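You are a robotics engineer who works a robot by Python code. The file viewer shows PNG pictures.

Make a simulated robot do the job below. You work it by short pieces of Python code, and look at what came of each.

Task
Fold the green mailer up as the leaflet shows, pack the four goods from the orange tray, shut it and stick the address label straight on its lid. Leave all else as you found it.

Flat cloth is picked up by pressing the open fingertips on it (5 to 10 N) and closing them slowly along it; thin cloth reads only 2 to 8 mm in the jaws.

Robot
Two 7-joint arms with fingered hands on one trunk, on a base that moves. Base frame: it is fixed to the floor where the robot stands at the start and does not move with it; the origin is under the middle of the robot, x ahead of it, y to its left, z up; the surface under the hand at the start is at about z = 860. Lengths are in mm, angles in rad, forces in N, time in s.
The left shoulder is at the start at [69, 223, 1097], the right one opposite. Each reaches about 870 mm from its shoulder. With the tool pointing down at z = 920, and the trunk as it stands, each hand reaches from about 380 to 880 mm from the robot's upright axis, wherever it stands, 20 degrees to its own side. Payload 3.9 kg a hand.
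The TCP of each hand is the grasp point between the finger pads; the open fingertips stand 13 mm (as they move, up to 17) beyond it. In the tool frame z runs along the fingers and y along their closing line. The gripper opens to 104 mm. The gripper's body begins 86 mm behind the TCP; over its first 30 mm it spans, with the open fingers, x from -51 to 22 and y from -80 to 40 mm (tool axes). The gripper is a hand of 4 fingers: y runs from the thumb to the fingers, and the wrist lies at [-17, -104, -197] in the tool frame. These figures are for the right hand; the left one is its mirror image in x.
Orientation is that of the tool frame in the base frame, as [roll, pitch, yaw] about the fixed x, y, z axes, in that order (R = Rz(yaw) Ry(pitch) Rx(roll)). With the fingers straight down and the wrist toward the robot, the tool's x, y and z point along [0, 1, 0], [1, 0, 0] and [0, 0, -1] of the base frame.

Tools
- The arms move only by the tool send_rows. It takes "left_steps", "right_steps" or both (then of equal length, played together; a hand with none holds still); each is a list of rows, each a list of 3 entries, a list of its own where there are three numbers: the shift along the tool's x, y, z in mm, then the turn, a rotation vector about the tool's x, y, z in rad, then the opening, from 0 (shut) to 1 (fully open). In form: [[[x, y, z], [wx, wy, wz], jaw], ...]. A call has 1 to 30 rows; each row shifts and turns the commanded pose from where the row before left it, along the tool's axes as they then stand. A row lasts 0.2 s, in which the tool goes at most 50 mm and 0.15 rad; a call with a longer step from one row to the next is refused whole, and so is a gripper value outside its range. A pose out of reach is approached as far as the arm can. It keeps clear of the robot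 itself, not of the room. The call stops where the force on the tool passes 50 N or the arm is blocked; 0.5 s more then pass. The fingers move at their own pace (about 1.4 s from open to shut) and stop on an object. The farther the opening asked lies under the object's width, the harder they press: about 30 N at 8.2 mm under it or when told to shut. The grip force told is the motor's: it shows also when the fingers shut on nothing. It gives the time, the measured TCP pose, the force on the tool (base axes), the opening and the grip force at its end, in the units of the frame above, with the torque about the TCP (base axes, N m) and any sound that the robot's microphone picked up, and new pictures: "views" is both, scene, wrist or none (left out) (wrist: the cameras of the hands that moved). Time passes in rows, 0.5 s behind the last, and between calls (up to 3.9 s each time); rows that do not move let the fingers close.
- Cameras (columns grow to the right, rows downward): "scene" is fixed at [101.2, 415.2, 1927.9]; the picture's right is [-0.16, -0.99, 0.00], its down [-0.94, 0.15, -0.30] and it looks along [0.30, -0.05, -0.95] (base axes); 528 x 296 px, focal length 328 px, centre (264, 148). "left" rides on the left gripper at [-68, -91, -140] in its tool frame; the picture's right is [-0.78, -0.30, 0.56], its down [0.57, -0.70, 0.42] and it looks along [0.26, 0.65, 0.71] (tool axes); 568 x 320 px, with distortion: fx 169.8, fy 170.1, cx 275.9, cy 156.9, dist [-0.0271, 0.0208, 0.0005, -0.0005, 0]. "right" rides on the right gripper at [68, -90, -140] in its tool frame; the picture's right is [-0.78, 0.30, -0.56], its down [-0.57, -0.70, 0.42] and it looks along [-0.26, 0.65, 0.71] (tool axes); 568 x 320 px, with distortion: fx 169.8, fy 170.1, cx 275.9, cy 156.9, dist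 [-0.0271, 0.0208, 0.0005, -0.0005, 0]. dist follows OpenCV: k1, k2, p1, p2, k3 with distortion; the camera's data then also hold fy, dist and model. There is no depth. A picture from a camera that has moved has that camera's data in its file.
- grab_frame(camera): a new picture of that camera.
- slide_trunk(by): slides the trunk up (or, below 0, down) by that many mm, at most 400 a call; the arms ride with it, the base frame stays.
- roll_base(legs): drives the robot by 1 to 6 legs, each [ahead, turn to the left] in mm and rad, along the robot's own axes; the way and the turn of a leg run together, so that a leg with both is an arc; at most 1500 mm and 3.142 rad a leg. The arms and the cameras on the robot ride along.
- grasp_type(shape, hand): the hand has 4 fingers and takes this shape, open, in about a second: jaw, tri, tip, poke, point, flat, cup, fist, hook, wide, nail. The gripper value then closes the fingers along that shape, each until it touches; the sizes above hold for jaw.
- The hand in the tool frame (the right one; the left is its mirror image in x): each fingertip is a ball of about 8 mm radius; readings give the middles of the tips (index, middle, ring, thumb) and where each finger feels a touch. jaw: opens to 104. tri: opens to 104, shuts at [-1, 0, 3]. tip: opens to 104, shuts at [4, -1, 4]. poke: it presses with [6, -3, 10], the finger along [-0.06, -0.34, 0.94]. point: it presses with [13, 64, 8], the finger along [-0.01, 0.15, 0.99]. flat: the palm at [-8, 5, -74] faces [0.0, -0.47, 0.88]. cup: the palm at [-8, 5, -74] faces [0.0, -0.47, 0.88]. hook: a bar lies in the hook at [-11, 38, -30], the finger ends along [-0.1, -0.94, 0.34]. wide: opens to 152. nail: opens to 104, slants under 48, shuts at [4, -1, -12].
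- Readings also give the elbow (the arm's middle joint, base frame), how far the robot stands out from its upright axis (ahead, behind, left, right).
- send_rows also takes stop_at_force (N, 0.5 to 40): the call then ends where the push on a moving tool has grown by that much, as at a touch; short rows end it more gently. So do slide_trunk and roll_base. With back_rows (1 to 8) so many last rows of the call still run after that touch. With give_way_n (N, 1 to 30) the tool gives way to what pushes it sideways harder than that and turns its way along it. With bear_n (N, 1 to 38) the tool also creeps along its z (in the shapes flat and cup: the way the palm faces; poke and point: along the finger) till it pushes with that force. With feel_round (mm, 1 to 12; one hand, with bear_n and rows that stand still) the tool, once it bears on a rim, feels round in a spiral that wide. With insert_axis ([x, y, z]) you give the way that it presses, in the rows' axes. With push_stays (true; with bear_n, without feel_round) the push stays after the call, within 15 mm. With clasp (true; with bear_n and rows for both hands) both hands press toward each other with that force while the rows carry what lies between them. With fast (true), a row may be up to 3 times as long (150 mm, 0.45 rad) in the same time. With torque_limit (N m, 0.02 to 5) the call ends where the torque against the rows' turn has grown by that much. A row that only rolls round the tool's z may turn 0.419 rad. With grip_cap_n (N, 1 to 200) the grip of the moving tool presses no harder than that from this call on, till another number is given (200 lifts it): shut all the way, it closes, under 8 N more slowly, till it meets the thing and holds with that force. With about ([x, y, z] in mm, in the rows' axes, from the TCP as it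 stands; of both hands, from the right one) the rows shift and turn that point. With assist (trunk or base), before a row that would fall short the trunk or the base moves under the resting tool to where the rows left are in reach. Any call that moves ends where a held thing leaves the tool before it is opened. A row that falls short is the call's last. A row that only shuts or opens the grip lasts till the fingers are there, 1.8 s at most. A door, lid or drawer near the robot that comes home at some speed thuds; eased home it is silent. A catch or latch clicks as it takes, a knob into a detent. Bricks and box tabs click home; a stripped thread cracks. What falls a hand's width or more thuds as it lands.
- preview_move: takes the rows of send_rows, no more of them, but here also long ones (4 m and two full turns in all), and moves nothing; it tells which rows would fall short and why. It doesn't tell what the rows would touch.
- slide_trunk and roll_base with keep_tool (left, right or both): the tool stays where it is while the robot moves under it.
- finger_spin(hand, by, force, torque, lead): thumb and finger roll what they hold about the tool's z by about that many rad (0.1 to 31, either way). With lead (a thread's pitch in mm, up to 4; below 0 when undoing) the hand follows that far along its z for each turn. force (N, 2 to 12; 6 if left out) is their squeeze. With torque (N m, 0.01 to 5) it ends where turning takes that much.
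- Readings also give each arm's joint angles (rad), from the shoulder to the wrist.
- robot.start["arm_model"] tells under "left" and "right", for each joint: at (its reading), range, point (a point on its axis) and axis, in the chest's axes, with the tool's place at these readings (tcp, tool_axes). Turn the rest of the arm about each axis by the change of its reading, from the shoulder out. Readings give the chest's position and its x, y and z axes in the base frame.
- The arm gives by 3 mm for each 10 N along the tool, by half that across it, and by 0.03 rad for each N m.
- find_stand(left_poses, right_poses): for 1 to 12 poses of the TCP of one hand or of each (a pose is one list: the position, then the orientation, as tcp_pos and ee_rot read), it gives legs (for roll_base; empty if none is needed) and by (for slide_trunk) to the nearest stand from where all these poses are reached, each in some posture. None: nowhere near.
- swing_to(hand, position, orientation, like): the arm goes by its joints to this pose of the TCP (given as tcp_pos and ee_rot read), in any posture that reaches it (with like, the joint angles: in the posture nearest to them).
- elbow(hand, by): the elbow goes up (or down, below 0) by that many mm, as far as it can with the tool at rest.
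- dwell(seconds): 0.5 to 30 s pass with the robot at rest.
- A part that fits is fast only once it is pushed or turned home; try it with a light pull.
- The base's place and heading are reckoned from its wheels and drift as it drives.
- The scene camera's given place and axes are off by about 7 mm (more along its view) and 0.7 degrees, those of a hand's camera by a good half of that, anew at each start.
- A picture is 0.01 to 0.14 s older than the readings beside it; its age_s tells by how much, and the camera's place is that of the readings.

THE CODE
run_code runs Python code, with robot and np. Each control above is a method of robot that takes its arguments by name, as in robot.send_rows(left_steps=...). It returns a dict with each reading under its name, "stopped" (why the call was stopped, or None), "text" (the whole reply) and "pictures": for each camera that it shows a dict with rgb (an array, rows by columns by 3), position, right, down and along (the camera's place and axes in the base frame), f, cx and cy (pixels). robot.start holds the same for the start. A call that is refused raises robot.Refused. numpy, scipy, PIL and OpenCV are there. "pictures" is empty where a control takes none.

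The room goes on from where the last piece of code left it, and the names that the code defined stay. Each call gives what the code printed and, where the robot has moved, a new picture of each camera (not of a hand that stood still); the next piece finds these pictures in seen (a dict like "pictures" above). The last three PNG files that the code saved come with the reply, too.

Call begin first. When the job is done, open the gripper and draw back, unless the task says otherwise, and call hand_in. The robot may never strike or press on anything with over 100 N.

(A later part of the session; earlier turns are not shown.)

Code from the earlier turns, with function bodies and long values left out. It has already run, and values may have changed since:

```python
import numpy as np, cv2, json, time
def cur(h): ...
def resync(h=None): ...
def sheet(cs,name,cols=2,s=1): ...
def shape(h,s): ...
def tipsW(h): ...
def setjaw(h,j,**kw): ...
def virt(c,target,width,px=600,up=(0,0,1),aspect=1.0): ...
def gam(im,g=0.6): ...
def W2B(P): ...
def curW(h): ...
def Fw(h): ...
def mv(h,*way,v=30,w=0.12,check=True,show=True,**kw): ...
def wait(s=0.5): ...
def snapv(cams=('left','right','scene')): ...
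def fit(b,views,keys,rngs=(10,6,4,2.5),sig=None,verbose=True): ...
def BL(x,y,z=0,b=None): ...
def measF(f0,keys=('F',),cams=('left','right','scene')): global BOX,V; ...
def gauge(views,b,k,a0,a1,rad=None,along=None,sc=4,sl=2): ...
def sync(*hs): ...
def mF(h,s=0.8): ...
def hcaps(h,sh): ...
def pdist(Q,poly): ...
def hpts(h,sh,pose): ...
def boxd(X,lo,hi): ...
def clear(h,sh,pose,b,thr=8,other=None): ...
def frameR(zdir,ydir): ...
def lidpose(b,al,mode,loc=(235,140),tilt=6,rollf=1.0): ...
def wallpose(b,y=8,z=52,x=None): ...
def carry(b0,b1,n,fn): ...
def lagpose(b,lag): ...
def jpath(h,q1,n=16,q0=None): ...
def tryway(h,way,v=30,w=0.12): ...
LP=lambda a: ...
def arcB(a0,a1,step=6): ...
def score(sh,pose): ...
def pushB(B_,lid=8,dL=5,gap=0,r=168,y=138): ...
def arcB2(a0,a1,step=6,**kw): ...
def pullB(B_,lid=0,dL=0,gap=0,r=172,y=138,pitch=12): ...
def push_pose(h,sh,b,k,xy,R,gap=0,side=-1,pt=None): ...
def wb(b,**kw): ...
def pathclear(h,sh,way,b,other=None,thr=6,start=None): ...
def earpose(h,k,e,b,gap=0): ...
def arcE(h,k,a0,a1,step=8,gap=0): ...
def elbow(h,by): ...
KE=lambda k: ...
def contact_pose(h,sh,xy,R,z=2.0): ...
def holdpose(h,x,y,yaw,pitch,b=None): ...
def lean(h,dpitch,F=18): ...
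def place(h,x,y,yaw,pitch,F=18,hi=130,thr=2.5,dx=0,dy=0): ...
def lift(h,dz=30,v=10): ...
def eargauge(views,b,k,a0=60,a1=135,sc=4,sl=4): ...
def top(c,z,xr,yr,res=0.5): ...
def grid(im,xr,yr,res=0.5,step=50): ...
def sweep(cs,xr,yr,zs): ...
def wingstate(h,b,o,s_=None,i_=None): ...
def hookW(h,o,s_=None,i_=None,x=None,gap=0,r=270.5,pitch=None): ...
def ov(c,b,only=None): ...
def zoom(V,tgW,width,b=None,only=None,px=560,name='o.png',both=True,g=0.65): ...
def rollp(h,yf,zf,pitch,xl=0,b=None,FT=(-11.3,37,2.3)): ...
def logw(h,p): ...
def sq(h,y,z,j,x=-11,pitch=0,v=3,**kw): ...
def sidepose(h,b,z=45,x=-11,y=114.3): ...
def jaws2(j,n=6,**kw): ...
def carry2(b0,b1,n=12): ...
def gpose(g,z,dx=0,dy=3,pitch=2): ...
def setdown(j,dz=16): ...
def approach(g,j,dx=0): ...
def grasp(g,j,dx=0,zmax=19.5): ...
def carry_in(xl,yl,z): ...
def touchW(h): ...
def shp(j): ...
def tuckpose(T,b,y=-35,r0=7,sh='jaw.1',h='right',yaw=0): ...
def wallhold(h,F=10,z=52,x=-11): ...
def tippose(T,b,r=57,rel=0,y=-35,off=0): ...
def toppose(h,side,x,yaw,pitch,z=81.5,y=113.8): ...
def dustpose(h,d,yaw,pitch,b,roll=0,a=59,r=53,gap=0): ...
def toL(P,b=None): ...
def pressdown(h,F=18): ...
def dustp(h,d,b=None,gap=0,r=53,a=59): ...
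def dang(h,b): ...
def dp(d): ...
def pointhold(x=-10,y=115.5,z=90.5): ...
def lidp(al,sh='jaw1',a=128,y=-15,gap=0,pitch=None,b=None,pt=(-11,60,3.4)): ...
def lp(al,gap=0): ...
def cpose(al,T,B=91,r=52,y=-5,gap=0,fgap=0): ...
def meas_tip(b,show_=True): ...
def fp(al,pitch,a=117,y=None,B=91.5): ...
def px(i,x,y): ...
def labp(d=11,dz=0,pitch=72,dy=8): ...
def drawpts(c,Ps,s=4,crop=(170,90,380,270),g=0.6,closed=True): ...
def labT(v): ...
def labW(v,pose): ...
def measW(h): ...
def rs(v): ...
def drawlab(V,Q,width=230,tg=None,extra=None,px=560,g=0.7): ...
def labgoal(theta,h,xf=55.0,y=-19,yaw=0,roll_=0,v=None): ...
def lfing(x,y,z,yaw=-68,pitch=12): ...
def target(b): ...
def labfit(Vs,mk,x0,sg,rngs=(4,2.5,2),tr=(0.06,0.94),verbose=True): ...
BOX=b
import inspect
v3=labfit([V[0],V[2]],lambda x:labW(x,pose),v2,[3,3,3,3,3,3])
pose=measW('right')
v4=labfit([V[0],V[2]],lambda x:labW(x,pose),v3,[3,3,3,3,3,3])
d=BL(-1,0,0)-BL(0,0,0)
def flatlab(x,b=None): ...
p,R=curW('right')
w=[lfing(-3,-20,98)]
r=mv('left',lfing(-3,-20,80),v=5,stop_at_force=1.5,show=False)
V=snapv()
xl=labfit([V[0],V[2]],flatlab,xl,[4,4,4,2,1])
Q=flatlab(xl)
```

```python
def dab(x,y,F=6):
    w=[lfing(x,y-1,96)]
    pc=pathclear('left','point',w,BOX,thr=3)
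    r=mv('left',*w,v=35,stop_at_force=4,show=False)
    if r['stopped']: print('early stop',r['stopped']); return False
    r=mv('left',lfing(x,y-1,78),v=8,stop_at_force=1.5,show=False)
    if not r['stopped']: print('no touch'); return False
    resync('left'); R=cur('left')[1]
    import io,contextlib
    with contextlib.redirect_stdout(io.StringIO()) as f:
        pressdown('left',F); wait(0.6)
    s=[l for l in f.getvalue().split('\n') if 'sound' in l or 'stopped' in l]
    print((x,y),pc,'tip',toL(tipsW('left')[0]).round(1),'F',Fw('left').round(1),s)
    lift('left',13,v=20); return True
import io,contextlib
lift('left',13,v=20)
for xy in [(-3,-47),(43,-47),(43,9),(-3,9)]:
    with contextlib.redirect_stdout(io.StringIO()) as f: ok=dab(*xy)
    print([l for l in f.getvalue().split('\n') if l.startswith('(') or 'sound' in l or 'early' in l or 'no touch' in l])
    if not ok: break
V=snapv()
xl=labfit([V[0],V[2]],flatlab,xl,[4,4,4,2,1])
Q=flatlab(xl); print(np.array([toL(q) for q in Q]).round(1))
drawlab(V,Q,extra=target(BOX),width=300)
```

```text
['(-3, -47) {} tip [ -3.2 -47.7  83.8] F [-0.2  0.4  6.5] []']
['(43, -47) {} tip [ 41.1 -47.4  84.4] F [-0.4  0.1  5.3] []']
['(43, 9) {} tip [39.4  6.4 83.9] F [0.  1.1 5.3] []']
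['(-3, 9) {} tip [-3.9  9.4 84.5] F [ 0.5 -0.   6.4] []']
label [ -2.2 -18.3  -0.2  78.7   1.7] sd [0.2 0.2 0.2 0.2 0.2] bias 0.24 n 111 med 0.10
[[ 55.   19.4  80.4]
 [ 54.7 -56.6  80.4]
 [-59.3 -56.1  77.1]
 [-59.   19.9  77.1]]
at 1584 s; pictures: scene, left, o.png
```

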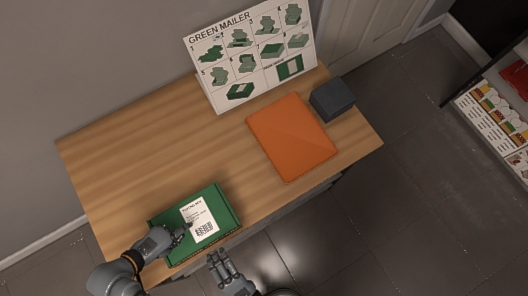

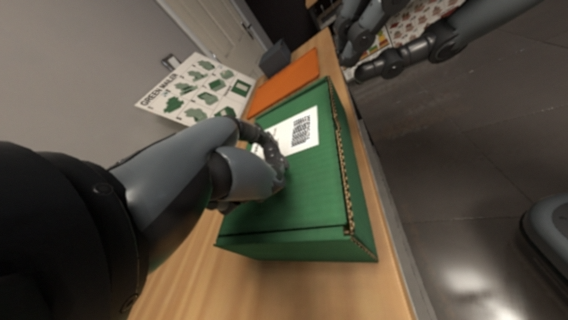

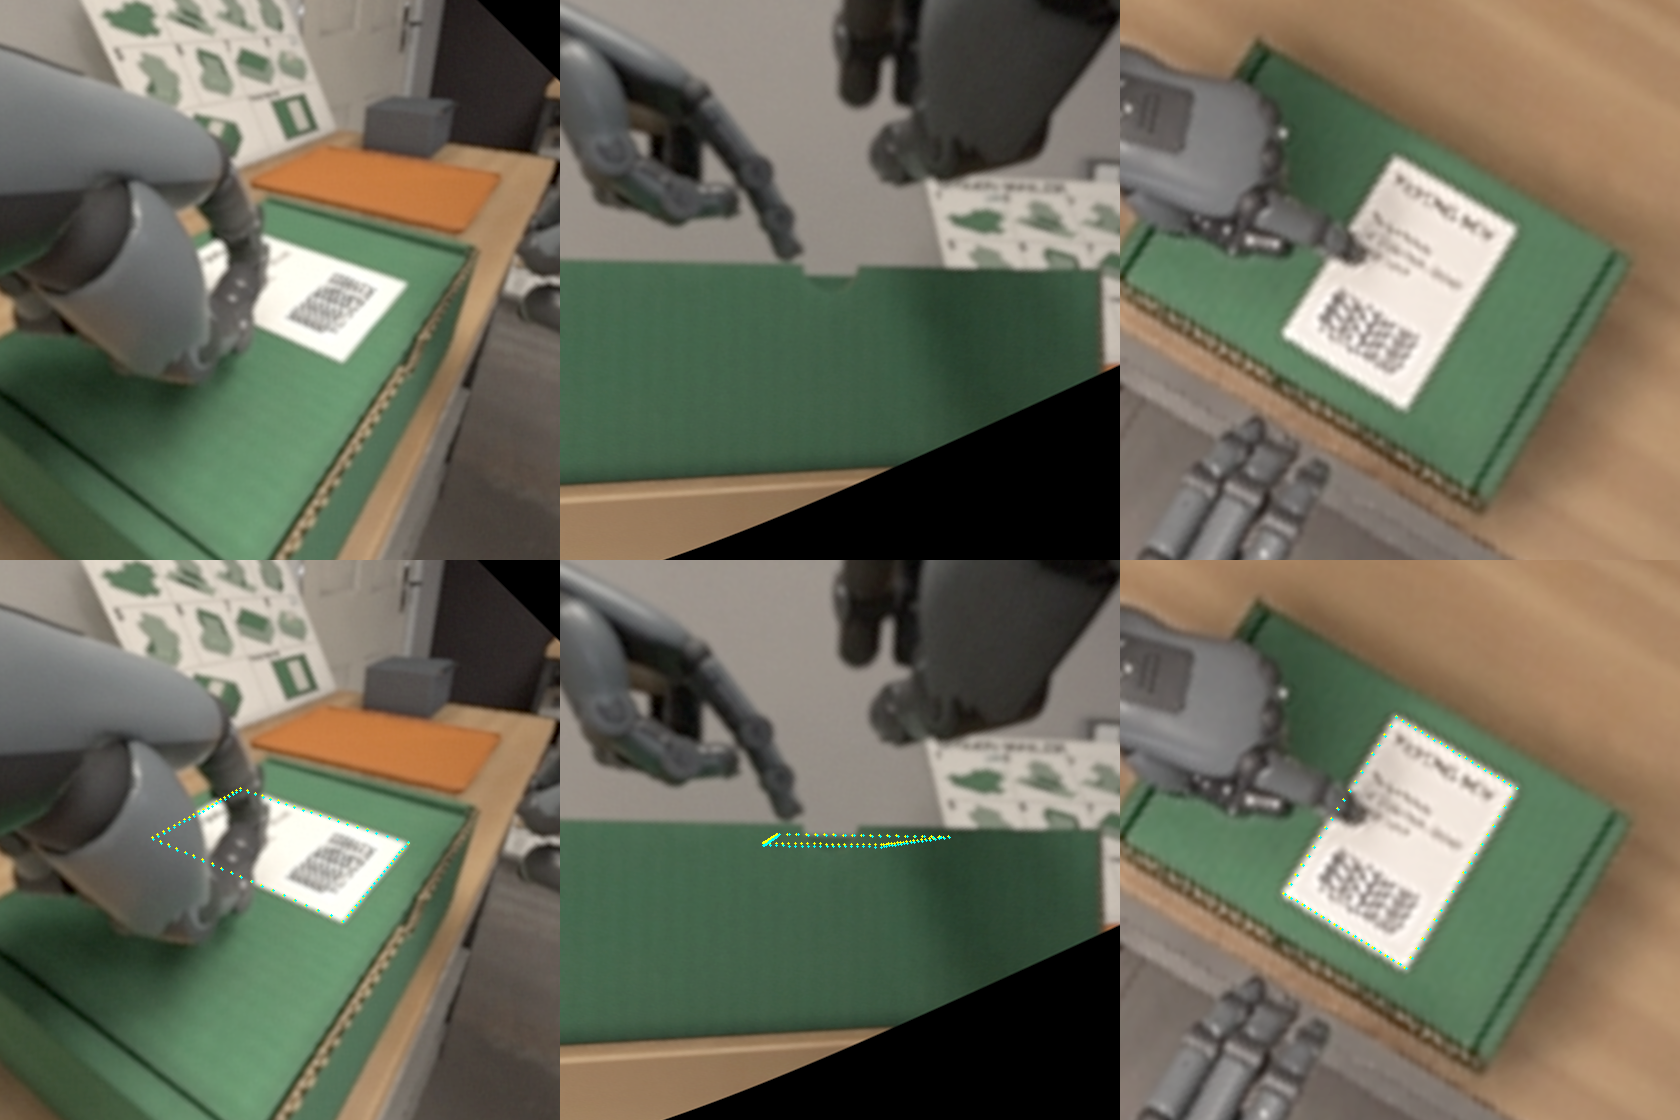

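```python
p,R=curW('right')
r=mv('right',(p+[-15,-90,50],R),v=50,show=False); print(r['stopped'])
for xy in [(-48,9),(-48,-19),(-48,-47),(-25,-19),(20,-19)]:
    with contextlib.redirect_stdout(io.StringIO()) as f: ok=dab(*xy)
    print([l for l in f.getvalue().split('\n') if l.startswith('(') or 'sound' in l or 'early' in l or 'no touch' in l])
    if not ok: break
V=snapv()
xl=labfit([V[0],V[2]],flatlab,xl,[4,4,4,2,1])
Q=flatlab(xl); print(np.array([toL(q) for q in Q]).round(1))
drawlab(V,Q,extra=target(BOX),width=300)
```

```text
None
['(-48, 9) {} tip [-46.5   6.4  82. ] F [-0.9  2.4  6.6] []']
['(-48, -19) {} tip [-48.8 -19.4  81.7] F [-0.9  0.   6.2] []']
['(-48, -47) {} tip [-47.4 -48.9  82.7] F [0.7 1.  5.2] []']
['(-25, -19) {} tip [-26.4 -20.5  84.3] F [0.6 0.4 7.3] []']
['(20, -19) {} tip [ 18.6 -18.3  85.3] F [0.  0.6 4.9] []']
label [ -1.6 -18.7  -0.3  79.3   1.5] sd [0.2 0.2 0.2 0.2 0.2] bias 0.13 n 100 med 0.14
[[ 55.6  19.   80.8]
 [ 55.2 -57.   80.8]
 [-58.8 -56.4  77.8]
 [-58.4  19.6  77.8]]
at 1618 s; pictures: scene, right, left, o.png
```

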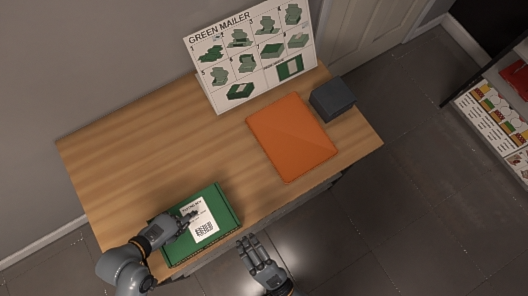

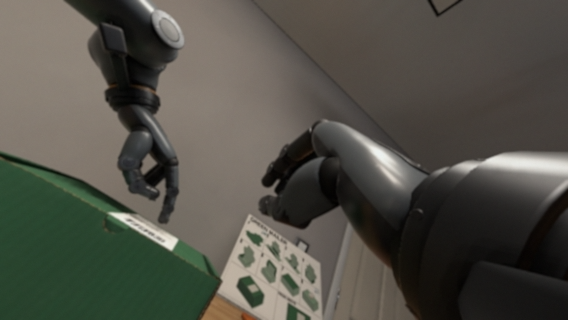

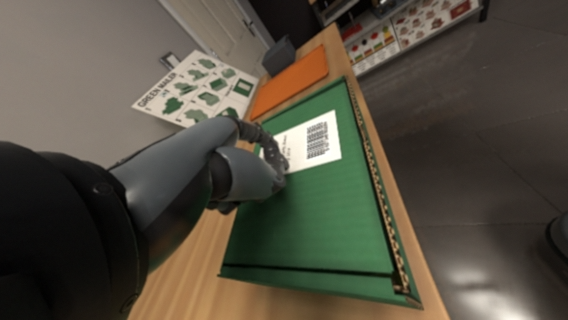

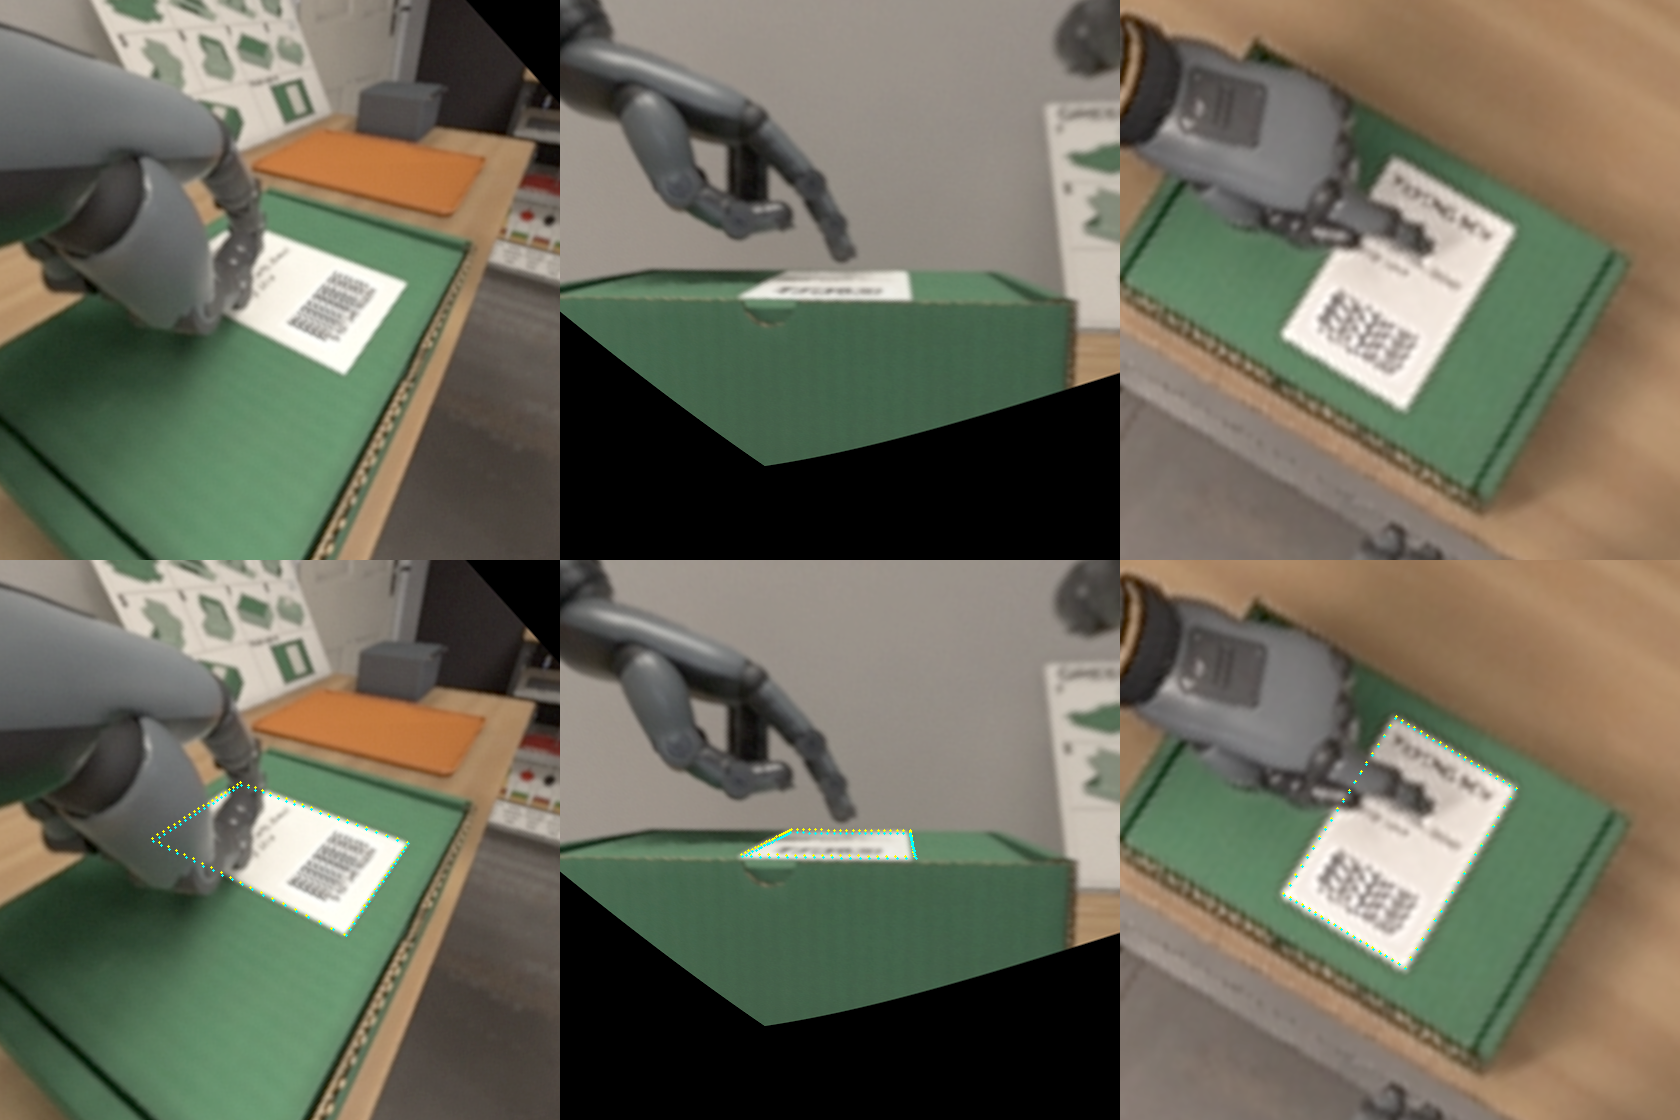

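```python
V0=snapv(); 
r=mv('left',lfing(-3,-3,96),v=30,stop_at_force=4,show=False); print(r['stopped'])
with contextlib.redirect_stdout(io.StringIO()) as f:
    r=mv('left',lfing(-3,-3,78),v=8,stop_at_force=1.5,show=False)
    pressdown('left',3); wait(0.5)
print(Fw('left'),toL(tipsW('left')[0]).round(1))
V1=snapv()
p,R=curW('left')
r=mv('left',(p-d*8,R),v=4,bear_n=3,insert_axis=[float(v) for v in R.T@[0,0,-1]]); 
print(Fw('left'),toL(tipsW('left')[0]).round(1))
V2=snapv()
lift('left',13,v=20)
r=mv('left',lfing(20,-20,97),v=30,show=False); wait(0.6)
V3=snapv()
xl3=labfit([V3[0],V3[2]],flatlab,xl,[6,6,4,2,1],rngs=(6,4,2.5,2))
ims=[]
for k,wd in [(2,300),(1,300)]:
    a=virt(V0[k],W2B(BL(0,0,79)),wd,px=560)['rgb']; b_=virt(V3[k],W2B(BL(0,0,79)),wd,px=560)['rgb']
    df=np.clip(128+2*(b_.astype(int)-a.astype(int)),0,255).astype(np.uint8)
    ims+=[gam(a,0.7),gam(b_,0.7),df]
sheet(ims,'o.png',3)
```

```text
None
[ 0.199 -0.3    2.6  ] [-3.1 -3.6 85.2]
left W [-102.5   57.    71.5] F [-0.9 -0.6  3.4] M [-0.2  -0.01 -0.13] op 0.0 g 0.0 q [ 0.53  0.66 -0.5   1.87  1.2  -1.12 -0.39]
  >> left_touch: [[-13.1, 61.3, 6.0], -, -, -]
[-0.901 -0.598  3.4  ] [ 4.1 -5.8 85.5]
label [ -0.5 -18.8  -0.3  80.3   1.5] sd [0.2 0.2 0.2 0.2 0.3] bias 0.12 n 96 med 0.13
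at 1626 s; pictures: scene, o.png
```

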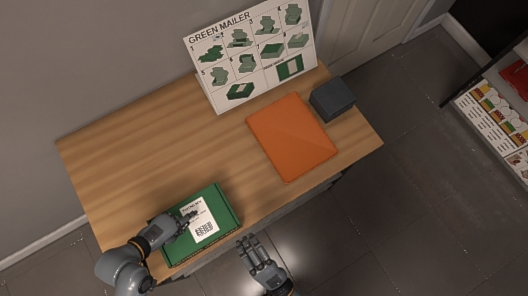

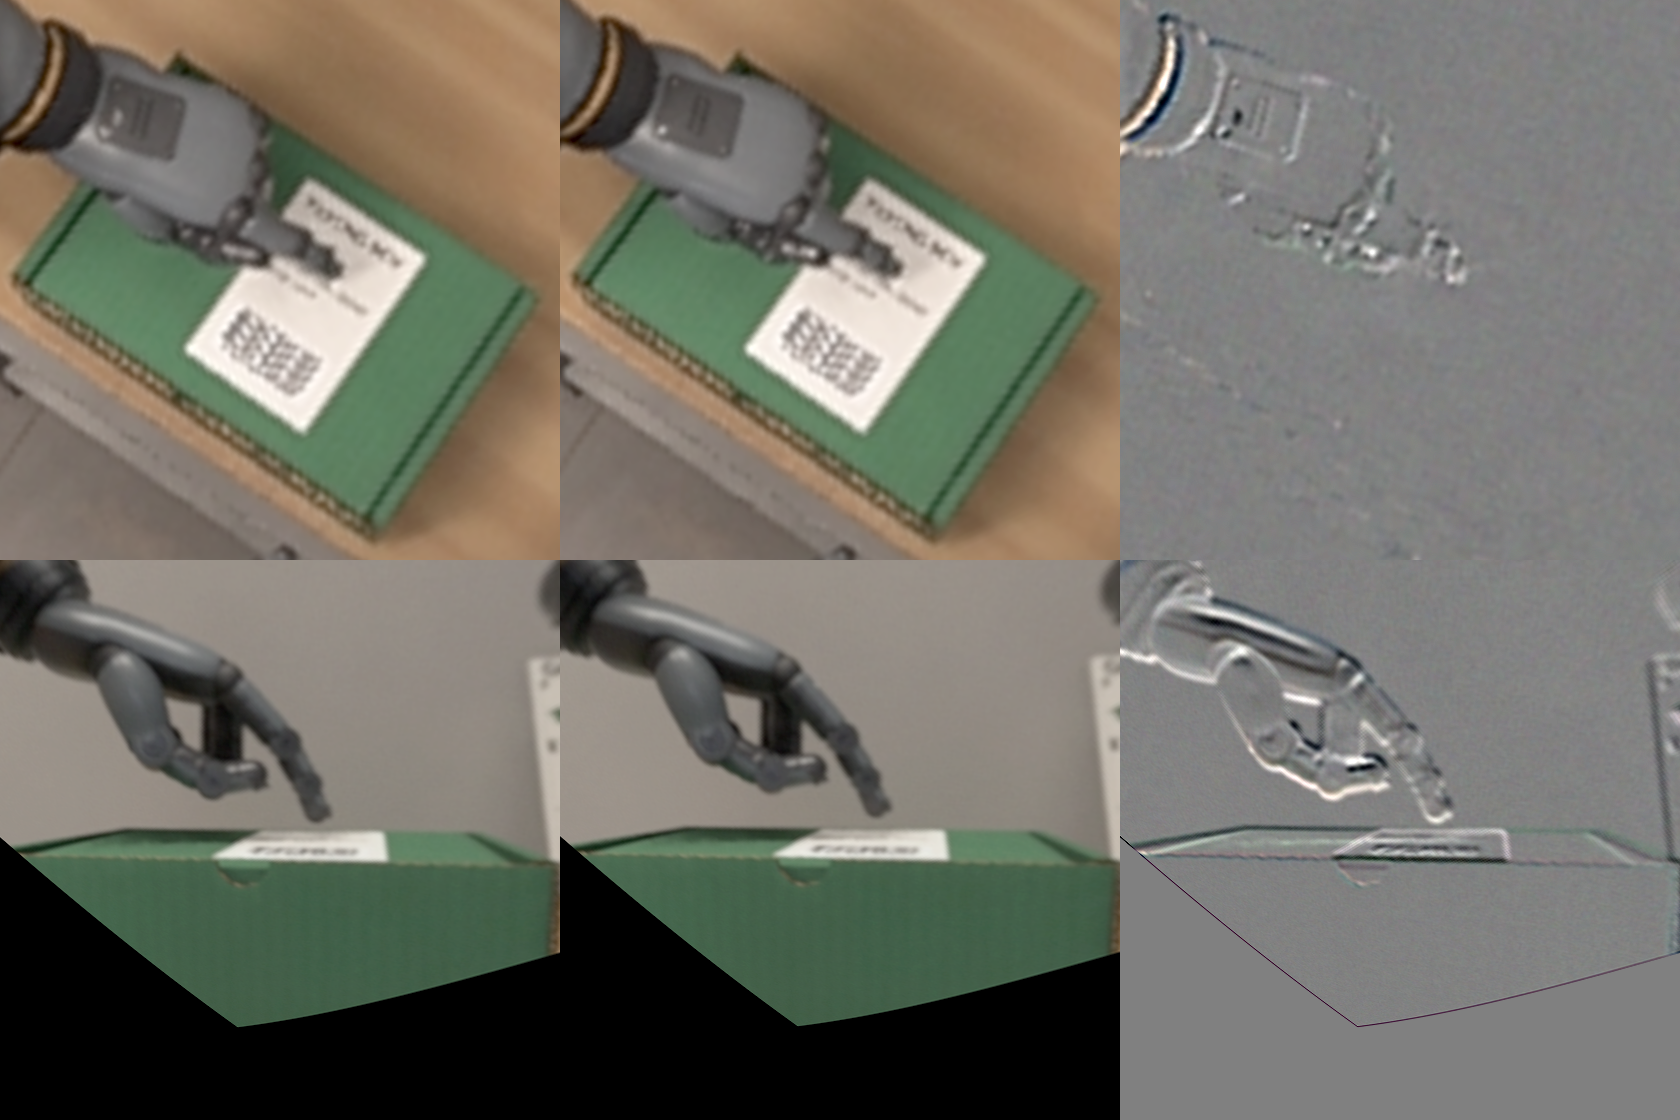

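```python
def stroke(x0,y0,x1,y1,F=3,v=5,n=1,verbose=True):
    with contextlib.redirect_stdout(io.StringIO()) as f:
        r=mv('left',lfing(x0,y0,96),v=35,stop_at_force=4,show=False)
        if r['stopped']: raise Exception(r['stopped'])
        r=mv('left',lfing(x0,y0,78),v=8,stop_at_force=1.5,show=False)
        pressdown('left',F)
    print('start',Fw('left').round(1),toL(tipsW('left')[0]).round(1),measW('left')[0].round(1))
    dd=(BL(x1,y1,0)-BL(x0,y0,0))/n
    for i in range(n):
        p,R=curW('left')
        with contextlib.redirect_stdout(io.StringIO()) as f:
            r=mv('left',(p+dd,R),v=v,bear_n=F,insert_axis=[float(v_) for v_ in R.T@[0,0,-1]])
        print(' ',Fw('left').round(1),toL(tipsW('left')[0]).round(1),measW('left')[0].round(1),r['stopped'],[l for l in f.getvalue().split('\n') if 'sound' in l])
    with contextlib.redirect_stdout(io.StringIO()) as f: lift('left',13,v=20)
V0=snapv()
stroke(-3,-70,-3,-46,F=3,n=4)
r=mv('left',lfing(20,-20,97),v=30,show=False); wait(0.6)
V3=snapv()
xl3=labfit([V3[0],V3[2]],flatlab,xl,[6,6,4,2,1],rngs=(6,4,2.5,2))
def diffs(V0,V3):
    ims=[]
    for k,wd in [(2,300),(1,300)]:
        a=virt(V0[k],W2B(BL(0,0,79)),wd,px=560)['rgb']; b_=virt(V3[k],W2B(BL(0,0,79)),wd,px=560)['rgb']
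        df=np.clip(128+2*(b_.astype(int)-a.astype(int)),0,255).astype(np.uint8)
        ims+=[gam(a,0.7),gam(b_,0.7),df]
    sheet(ims,'o.png',3)
diffs(V0,V3)
```

```text
start [ 0.2 -0.5  2.6] [ -2.6 -69.1  82.5] [-109.9   -6.7   68.9]
  [-1.  -2.   2.9] [ -2.5 -62.7  83.9] [-110.1    0.    69.6] None []
  [ 0.7 -1.6  3.8] [ -2.7 -56.6  83.9] [-110.     5.8   69.9] None []
  [ 0.6 -0.8  4.1] [ -3.6 -51.4  82.8] [-110.8   11.    68.7] None []
  [-1.  -1.   2.9] [ -2.5 -43.8  83.9] [-110.    18.6   69.8] None []
label [ -1.8 -18.6  -0.4  79.4   1.5] sd [0.2 0.2 0.2 0.2 0.3] bias 0.22 n 97 med 0.11
at 1638 s; pictures: scene, o.png
```

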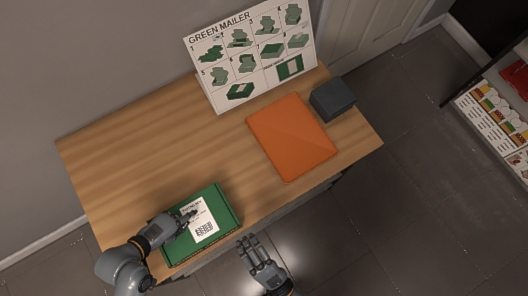

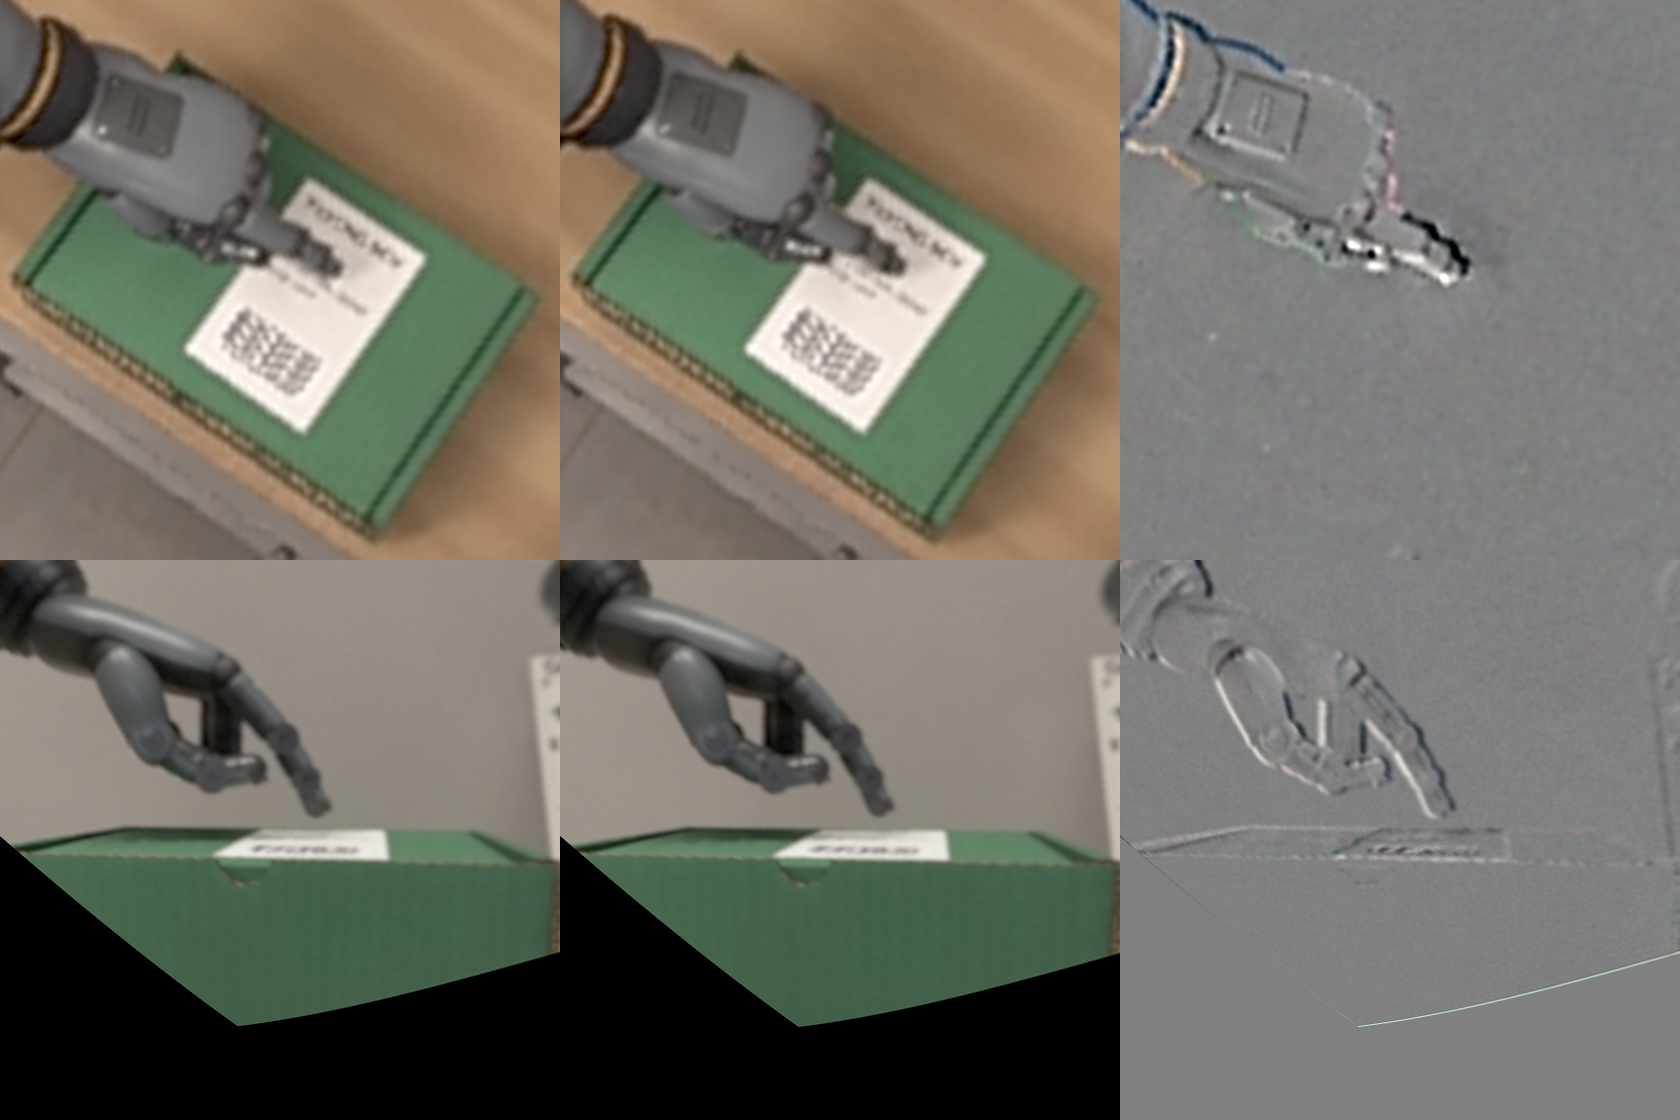

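```python
V0=snapv()
for y in (-20,-46,6):
    stroke(-52,y,48,y,F=6,v=20,n=1)
r=mv('left',lfing(20,-20,97),v=30,show=False); wait(0.6)
V3=snapv()
xl3=labfit([V3[0],V3[2]],flatlab,xl,[6,6,4,2,1],rngs=(6,4,2.5,2))
diffs(V0,V3)
```

```text
start [-1.2  1.1  6.3] [-51.7 -21.   81.5] [-158.3   42.8   67.4]
  [-3.4 -0.4  7.5] [ 46.6 -23.1  84.4] [-59.6  38.6  69.6] None []
start [-0.9 -0.1  4.4] [-53.5 -47.3  81.3] [-160.7   16.    66.4]
  [-2.2 -0.5  7.1] [ 44.  -49.8  84.4] [-63.1  13.2  69.4] None []
start [0.9 0.1 5.3] [-53.4   5.6  82. ] [-160.5   69.3   67.4]
  [-4.   0.5  9.3] [43.9  3.7 83.8] [-62.6  66.4  70.2] None []
label [ -2.4 -18.5  -0.2  78.5   1.7] sd [0.1 0.2 0.2 0.2 0.3] bias 0.23 n 98 med 0.05
at 1669 s; pictures: scene, left, o.png
```

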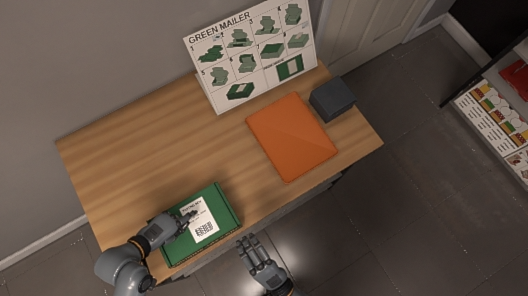

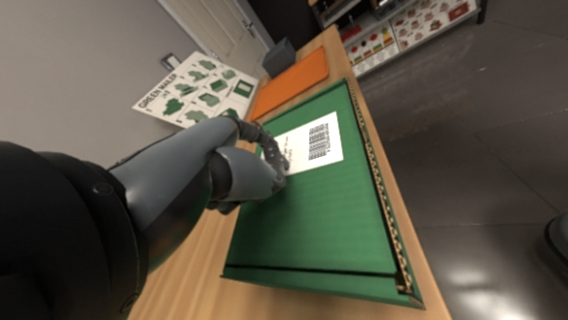

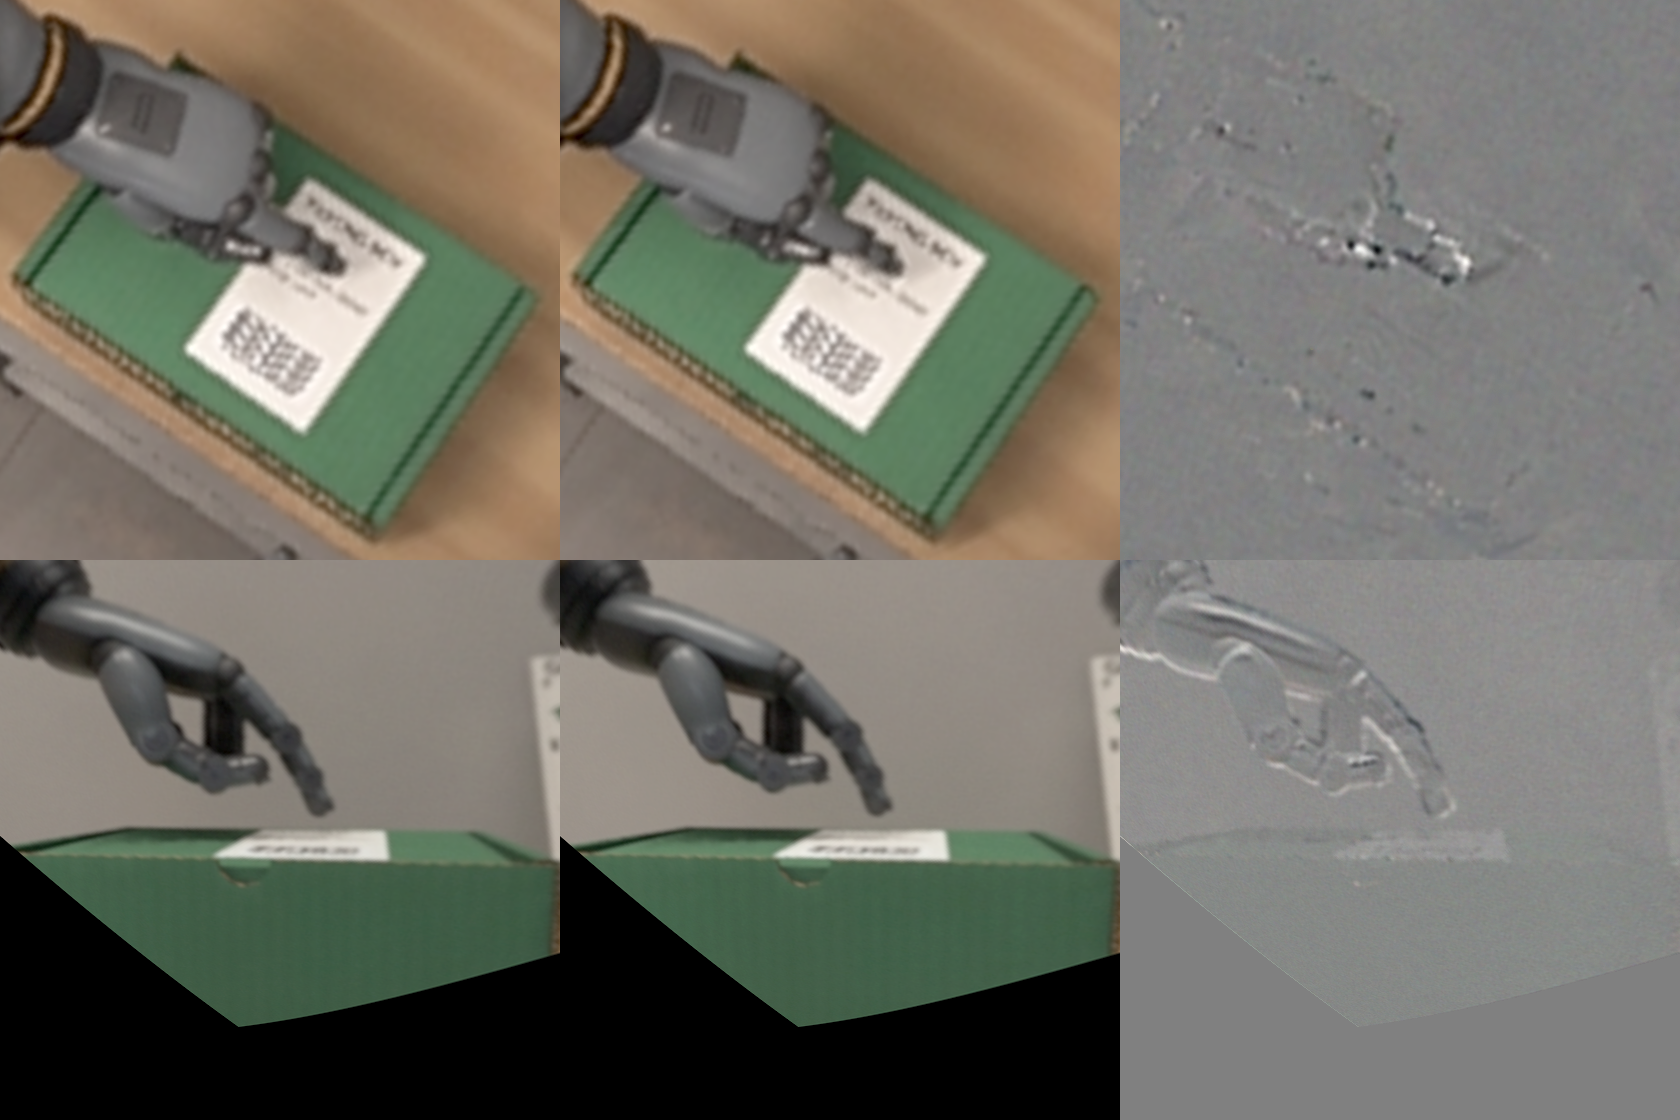

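```python
r=mv('left',lfing(20,-20,150),lfing(0,90,210),v=60,show=False); print(r['stopped'])
p,R=curW('right')
r=mv('right',(p+[-20,-40,110],R),v=60,show=False); print(r['stopped']); wait(1.0)
V=snapv()
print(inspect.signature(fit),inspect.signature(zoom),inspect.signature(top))
ims=[gam(virt(c,W2B(BL(0,0,60)),330,px=700)['rgb'],0.7) for c in (V[0],V[2])]
ims+=[gam(virt(c,W2B(np.array([260,-420,130.])),520,px=700)['rgb'],0.9) for c in (V[0],V[2])]
sheet(ims,'o.png',2)
xl3=labfit([V[0],V[2]],flatlab,xl,[6,6,4,2,1],rngs=(6,4,2.5,2))
```

```text
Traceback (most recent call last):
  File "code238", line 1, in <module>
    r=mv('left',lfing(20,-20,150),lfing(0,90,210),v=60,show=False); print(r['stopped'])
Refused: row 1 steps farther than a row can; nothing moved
at 1669 s; pictures: scene
```

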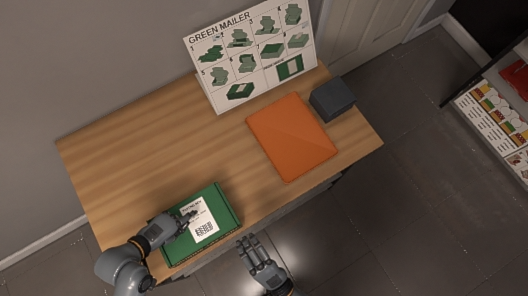

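```python
r=mv('left',lfing(20,-20,150),lfing(0,90,210),v=20,show=False); print(r['stopped'])
p,R=curW('right')
r=mv('right',(p+[-20,-40,110],R),v=20,show=False); print(r['stopped']); wait(1.0)
V=snapv()
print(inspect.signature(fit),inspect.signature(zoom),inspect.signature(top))
ims=[gam(virt(c,W2B(BL(0,0,60)),330,px=700)['rgb'],0.7) for c in (V[0],V[2])]
ims+=[gam(virt(c,W2B(np.array([260,-420,130.])),520,px=700)['rgb'],0.9) for c in (V[0],V[2])]
sheet(ims,'o.png',2)
xl3=labfit([V[0],V[2]],flatlab,xl,[6,6,4,2,1],rngs=(6,4,2.5,2))
```

```text
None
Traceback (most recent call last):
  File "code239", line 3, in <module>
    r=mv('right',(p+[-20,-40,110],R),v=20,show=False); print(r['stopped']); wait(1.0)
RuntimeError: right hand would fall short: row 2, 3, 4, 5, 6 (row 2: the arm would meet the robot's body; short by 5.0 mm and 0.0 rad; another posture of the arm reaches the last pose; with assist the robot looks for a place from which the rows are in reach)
at 1672 s; pictures: scene, left
```

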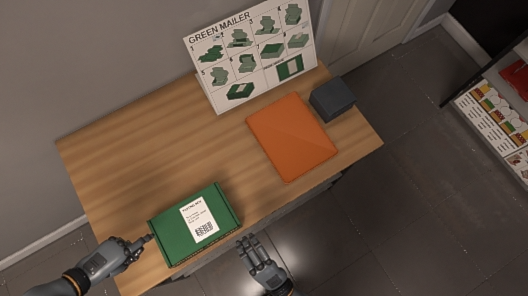

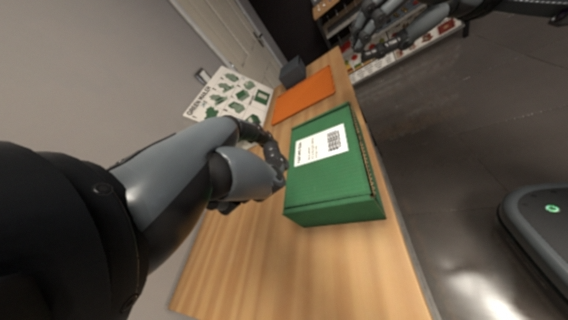

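```python
p,R=curW('right'); print(p)
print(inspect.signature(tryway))
for dv in ([20,-80,90],[40,-100,100],[0,-100,60],[60,-140,100]):
    print(dv,end=' '); 
    try: print(tryway('right',(p+dv,R)))
    except Exception as e: print('err',e)
V=snapv()
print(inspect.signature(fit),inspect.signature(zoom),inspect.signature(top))
ims=[gam(virt(c,W2B(BL(0,0,60)),330,px=700)['rgb'],0.7) for c in (V[0],V[2])]
ims+=[gam(virt(c,W2B(np.array([260,-420,130.])),520,px=700)['rgb'],0.9) for c in (V[0],V[2])]
sheet(ims,'o.png',2)
xl3=labfit([V[0],V[2]],flatlab,xl,[6,6,4,2,1],rngs=(6,4,2.5,2))
```

```text
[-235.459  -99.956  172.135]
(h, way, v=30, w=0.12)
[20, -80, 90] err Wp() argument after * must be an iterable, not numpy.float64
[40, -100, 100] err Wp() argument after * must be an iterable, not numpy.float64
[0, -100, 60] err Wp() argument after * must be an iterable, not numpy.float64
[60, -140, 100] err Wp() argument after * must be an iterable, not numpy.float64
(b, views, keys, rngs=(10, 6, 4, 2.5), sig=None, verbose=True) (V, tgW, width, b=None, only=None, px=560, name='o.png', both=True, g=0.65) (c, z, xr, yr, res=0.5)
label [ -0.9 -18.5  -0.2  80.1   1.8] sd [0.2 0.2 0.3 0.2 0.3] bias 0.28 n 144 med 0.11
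at 1672 s; pictures: o.png
```

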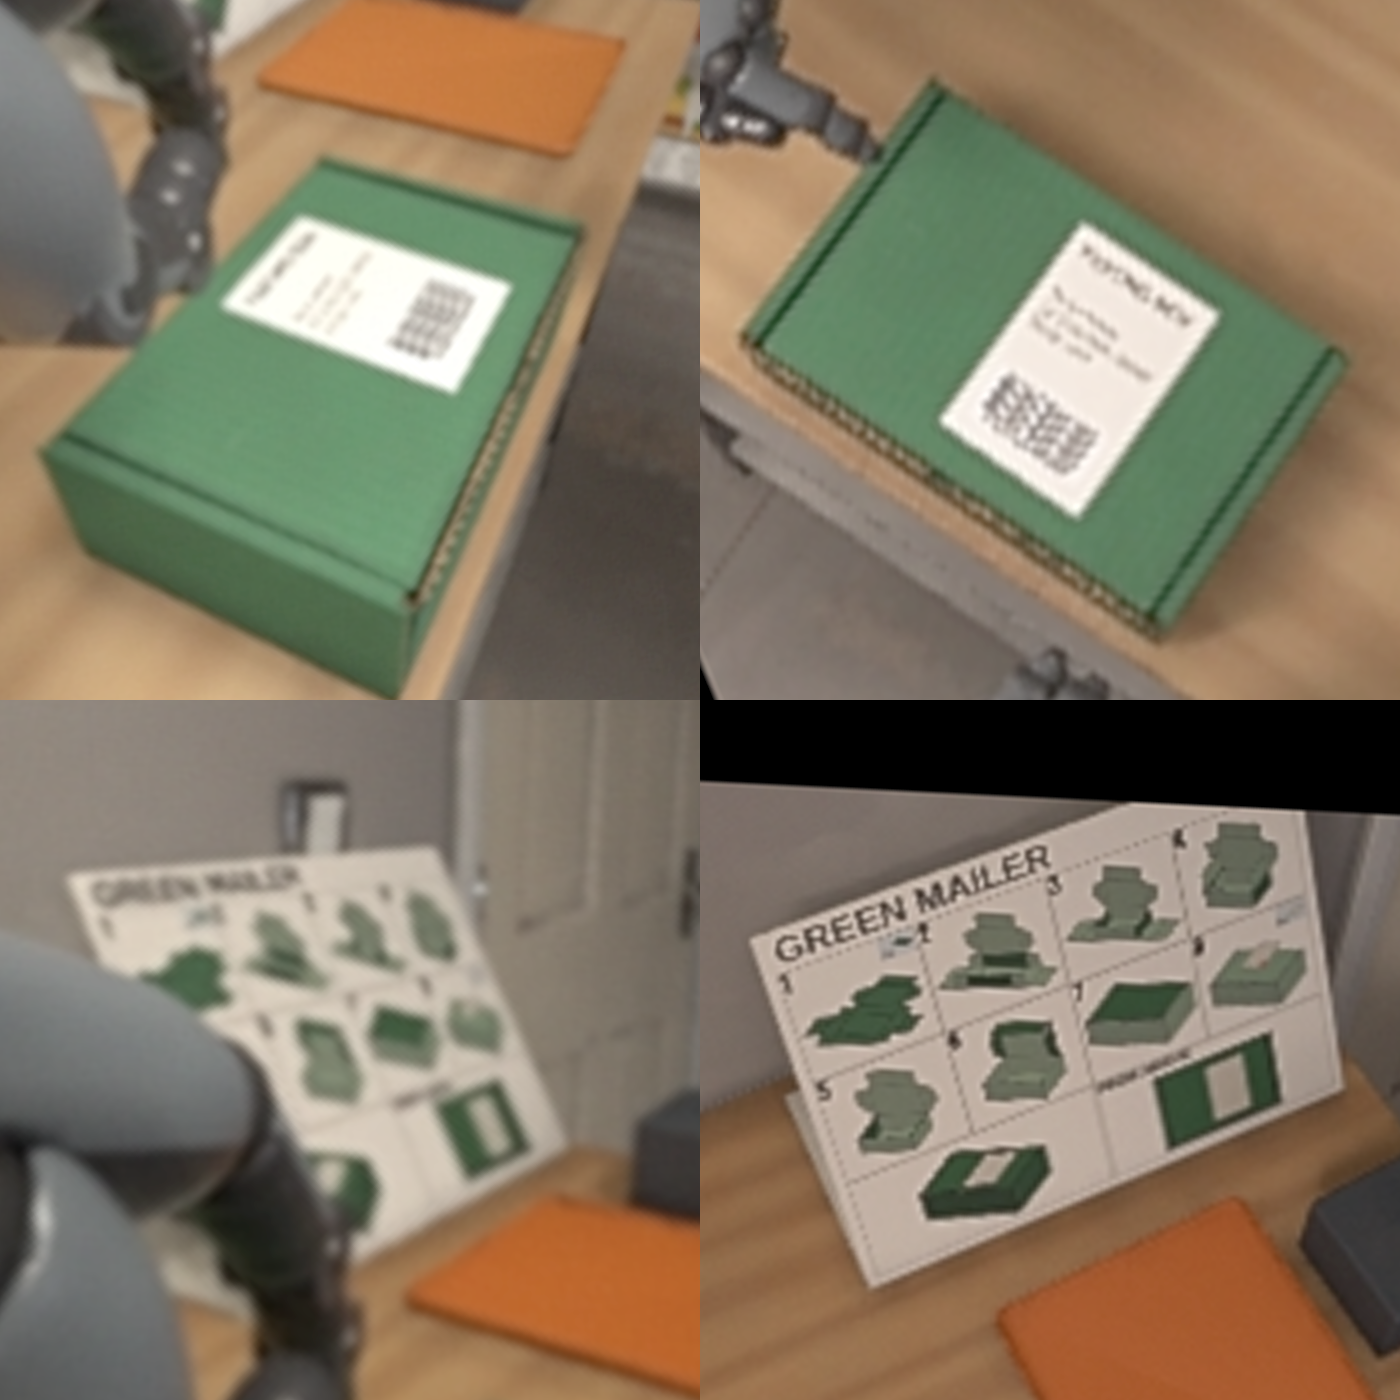

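```python
p,R=curW('right')
best=None
for dv in ([20,-120,90],[40,-140,100],[60,-140,100],[0,-100,60],[30,-80,40]):
    try:
        t=tryway('right',[(p+np.array(dv),R)],v=20); print(dv,t)
    except Exception as e: print(dv,'err',e)
p,R=curW('left'); print(p)
print(tryway('left',[(p+np.array([-30,60,50]),R)],v=20))
```

```text
[20, -120, 90] ok
[40, -140, 100] ok
[60, -140, 100] ok
[0, -100, 60] ok
[30, -80, 40] ok
[-106.292  153.536  197.672]
ok
at 1672 s; pictures: scene
```

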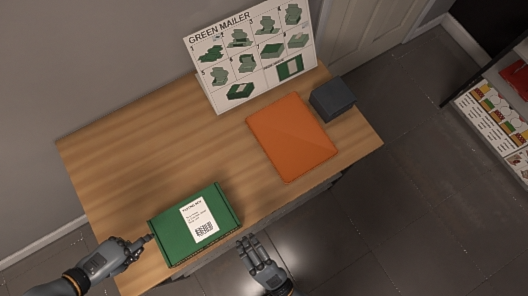

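```python
Va=snapv()
p,R=curW('right'); r=mv('right',(p+np.array([20,-120,90]),R),v=20,show=False); print(r['stopped'])
p,R=curW('left'); r=mv('left',(p+np.array([-30,60,50]),R),v=20,show=False); print(r['stopped'])
shape('left','jaw')
setjaw('left',1.0); setjaw('right',1.0,grip_cap_n=200)
wait(15)
logw('left','end'); logw('right','end')
print([toL(t).round(0) for t in tipsW('left')],[toL(t).round(0) for t in tipsW('right')])
V=snapv()
xl3=labfit([V[0],V[2]],flatlab,xl,[6,6,4,2,1],rngs=(6,4,2.5,2))
b2=fit(dict(BOX),[V[0],V[2]],['x','y','yaw','lid','B','F'],rngs=(4,2.5))
a=virt(Va[2],W2B(BL(0,0,60)),330,px=560)['rgb']; b_=virt(V[2],W2B(BL(0,0,60)),330,px=560)['rgb']
df=np.clip(128+2*(b_.astype(int)-a.astype(int)),0,255).astype(np.uint8)
sheet([gam(virt(V[0],W2B(BL(0,0,60)),330,px=560)['rgb'],0.7),gam(b_,0.7),df],'o.png',3)
from PIL import Image
s0=robot.start['pictures']['scene']['rgb']
Image.fromarray(np.vstack([cv2.resize(s0,None,fx=2,fy=2,interpolation=cv2.INTER_CUBIC),cv2.resize(V[2]['rgb'],None,fx=2,fy=2,interpolation=cv2.INTER_CUBIC)])).save('cmp.png')
```

```text
None
None
end F [ 1.2 -0.1  0. ] other [-0.3 -0.4 -0.9] None None 93.9
end F [-0.3 -0.4 -0.9] other [ 1.2 -0.1  0. ] None None 94.0
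[array([-32., 155., 254.]), array([-10., 163., 253.]), array([ 13., 173., 258.]), array([-64., 269., 231.])] [array([ -99., -201.,  319.]), array([ -96., -224.,  321.]), array([ -97., -248.,  325.]), array([-121., -225.,  204.])]
label [ -1.5 -18.4  -0.1  79.5   1.7] sd [0.3 0.2 0.3 0.3 0.4] bias 0.29 n 144 med 0.17
fit x=-96.0(0.6) y=-0.3(0.5) yaw=-0.5(0.3) lid=88.3(1.2) B=92.4(0.6) F=86.4(0.8) n [515, 437] med 0.19
at 1697 s; pictures: scene, right, left, o.png, cmp.png
```

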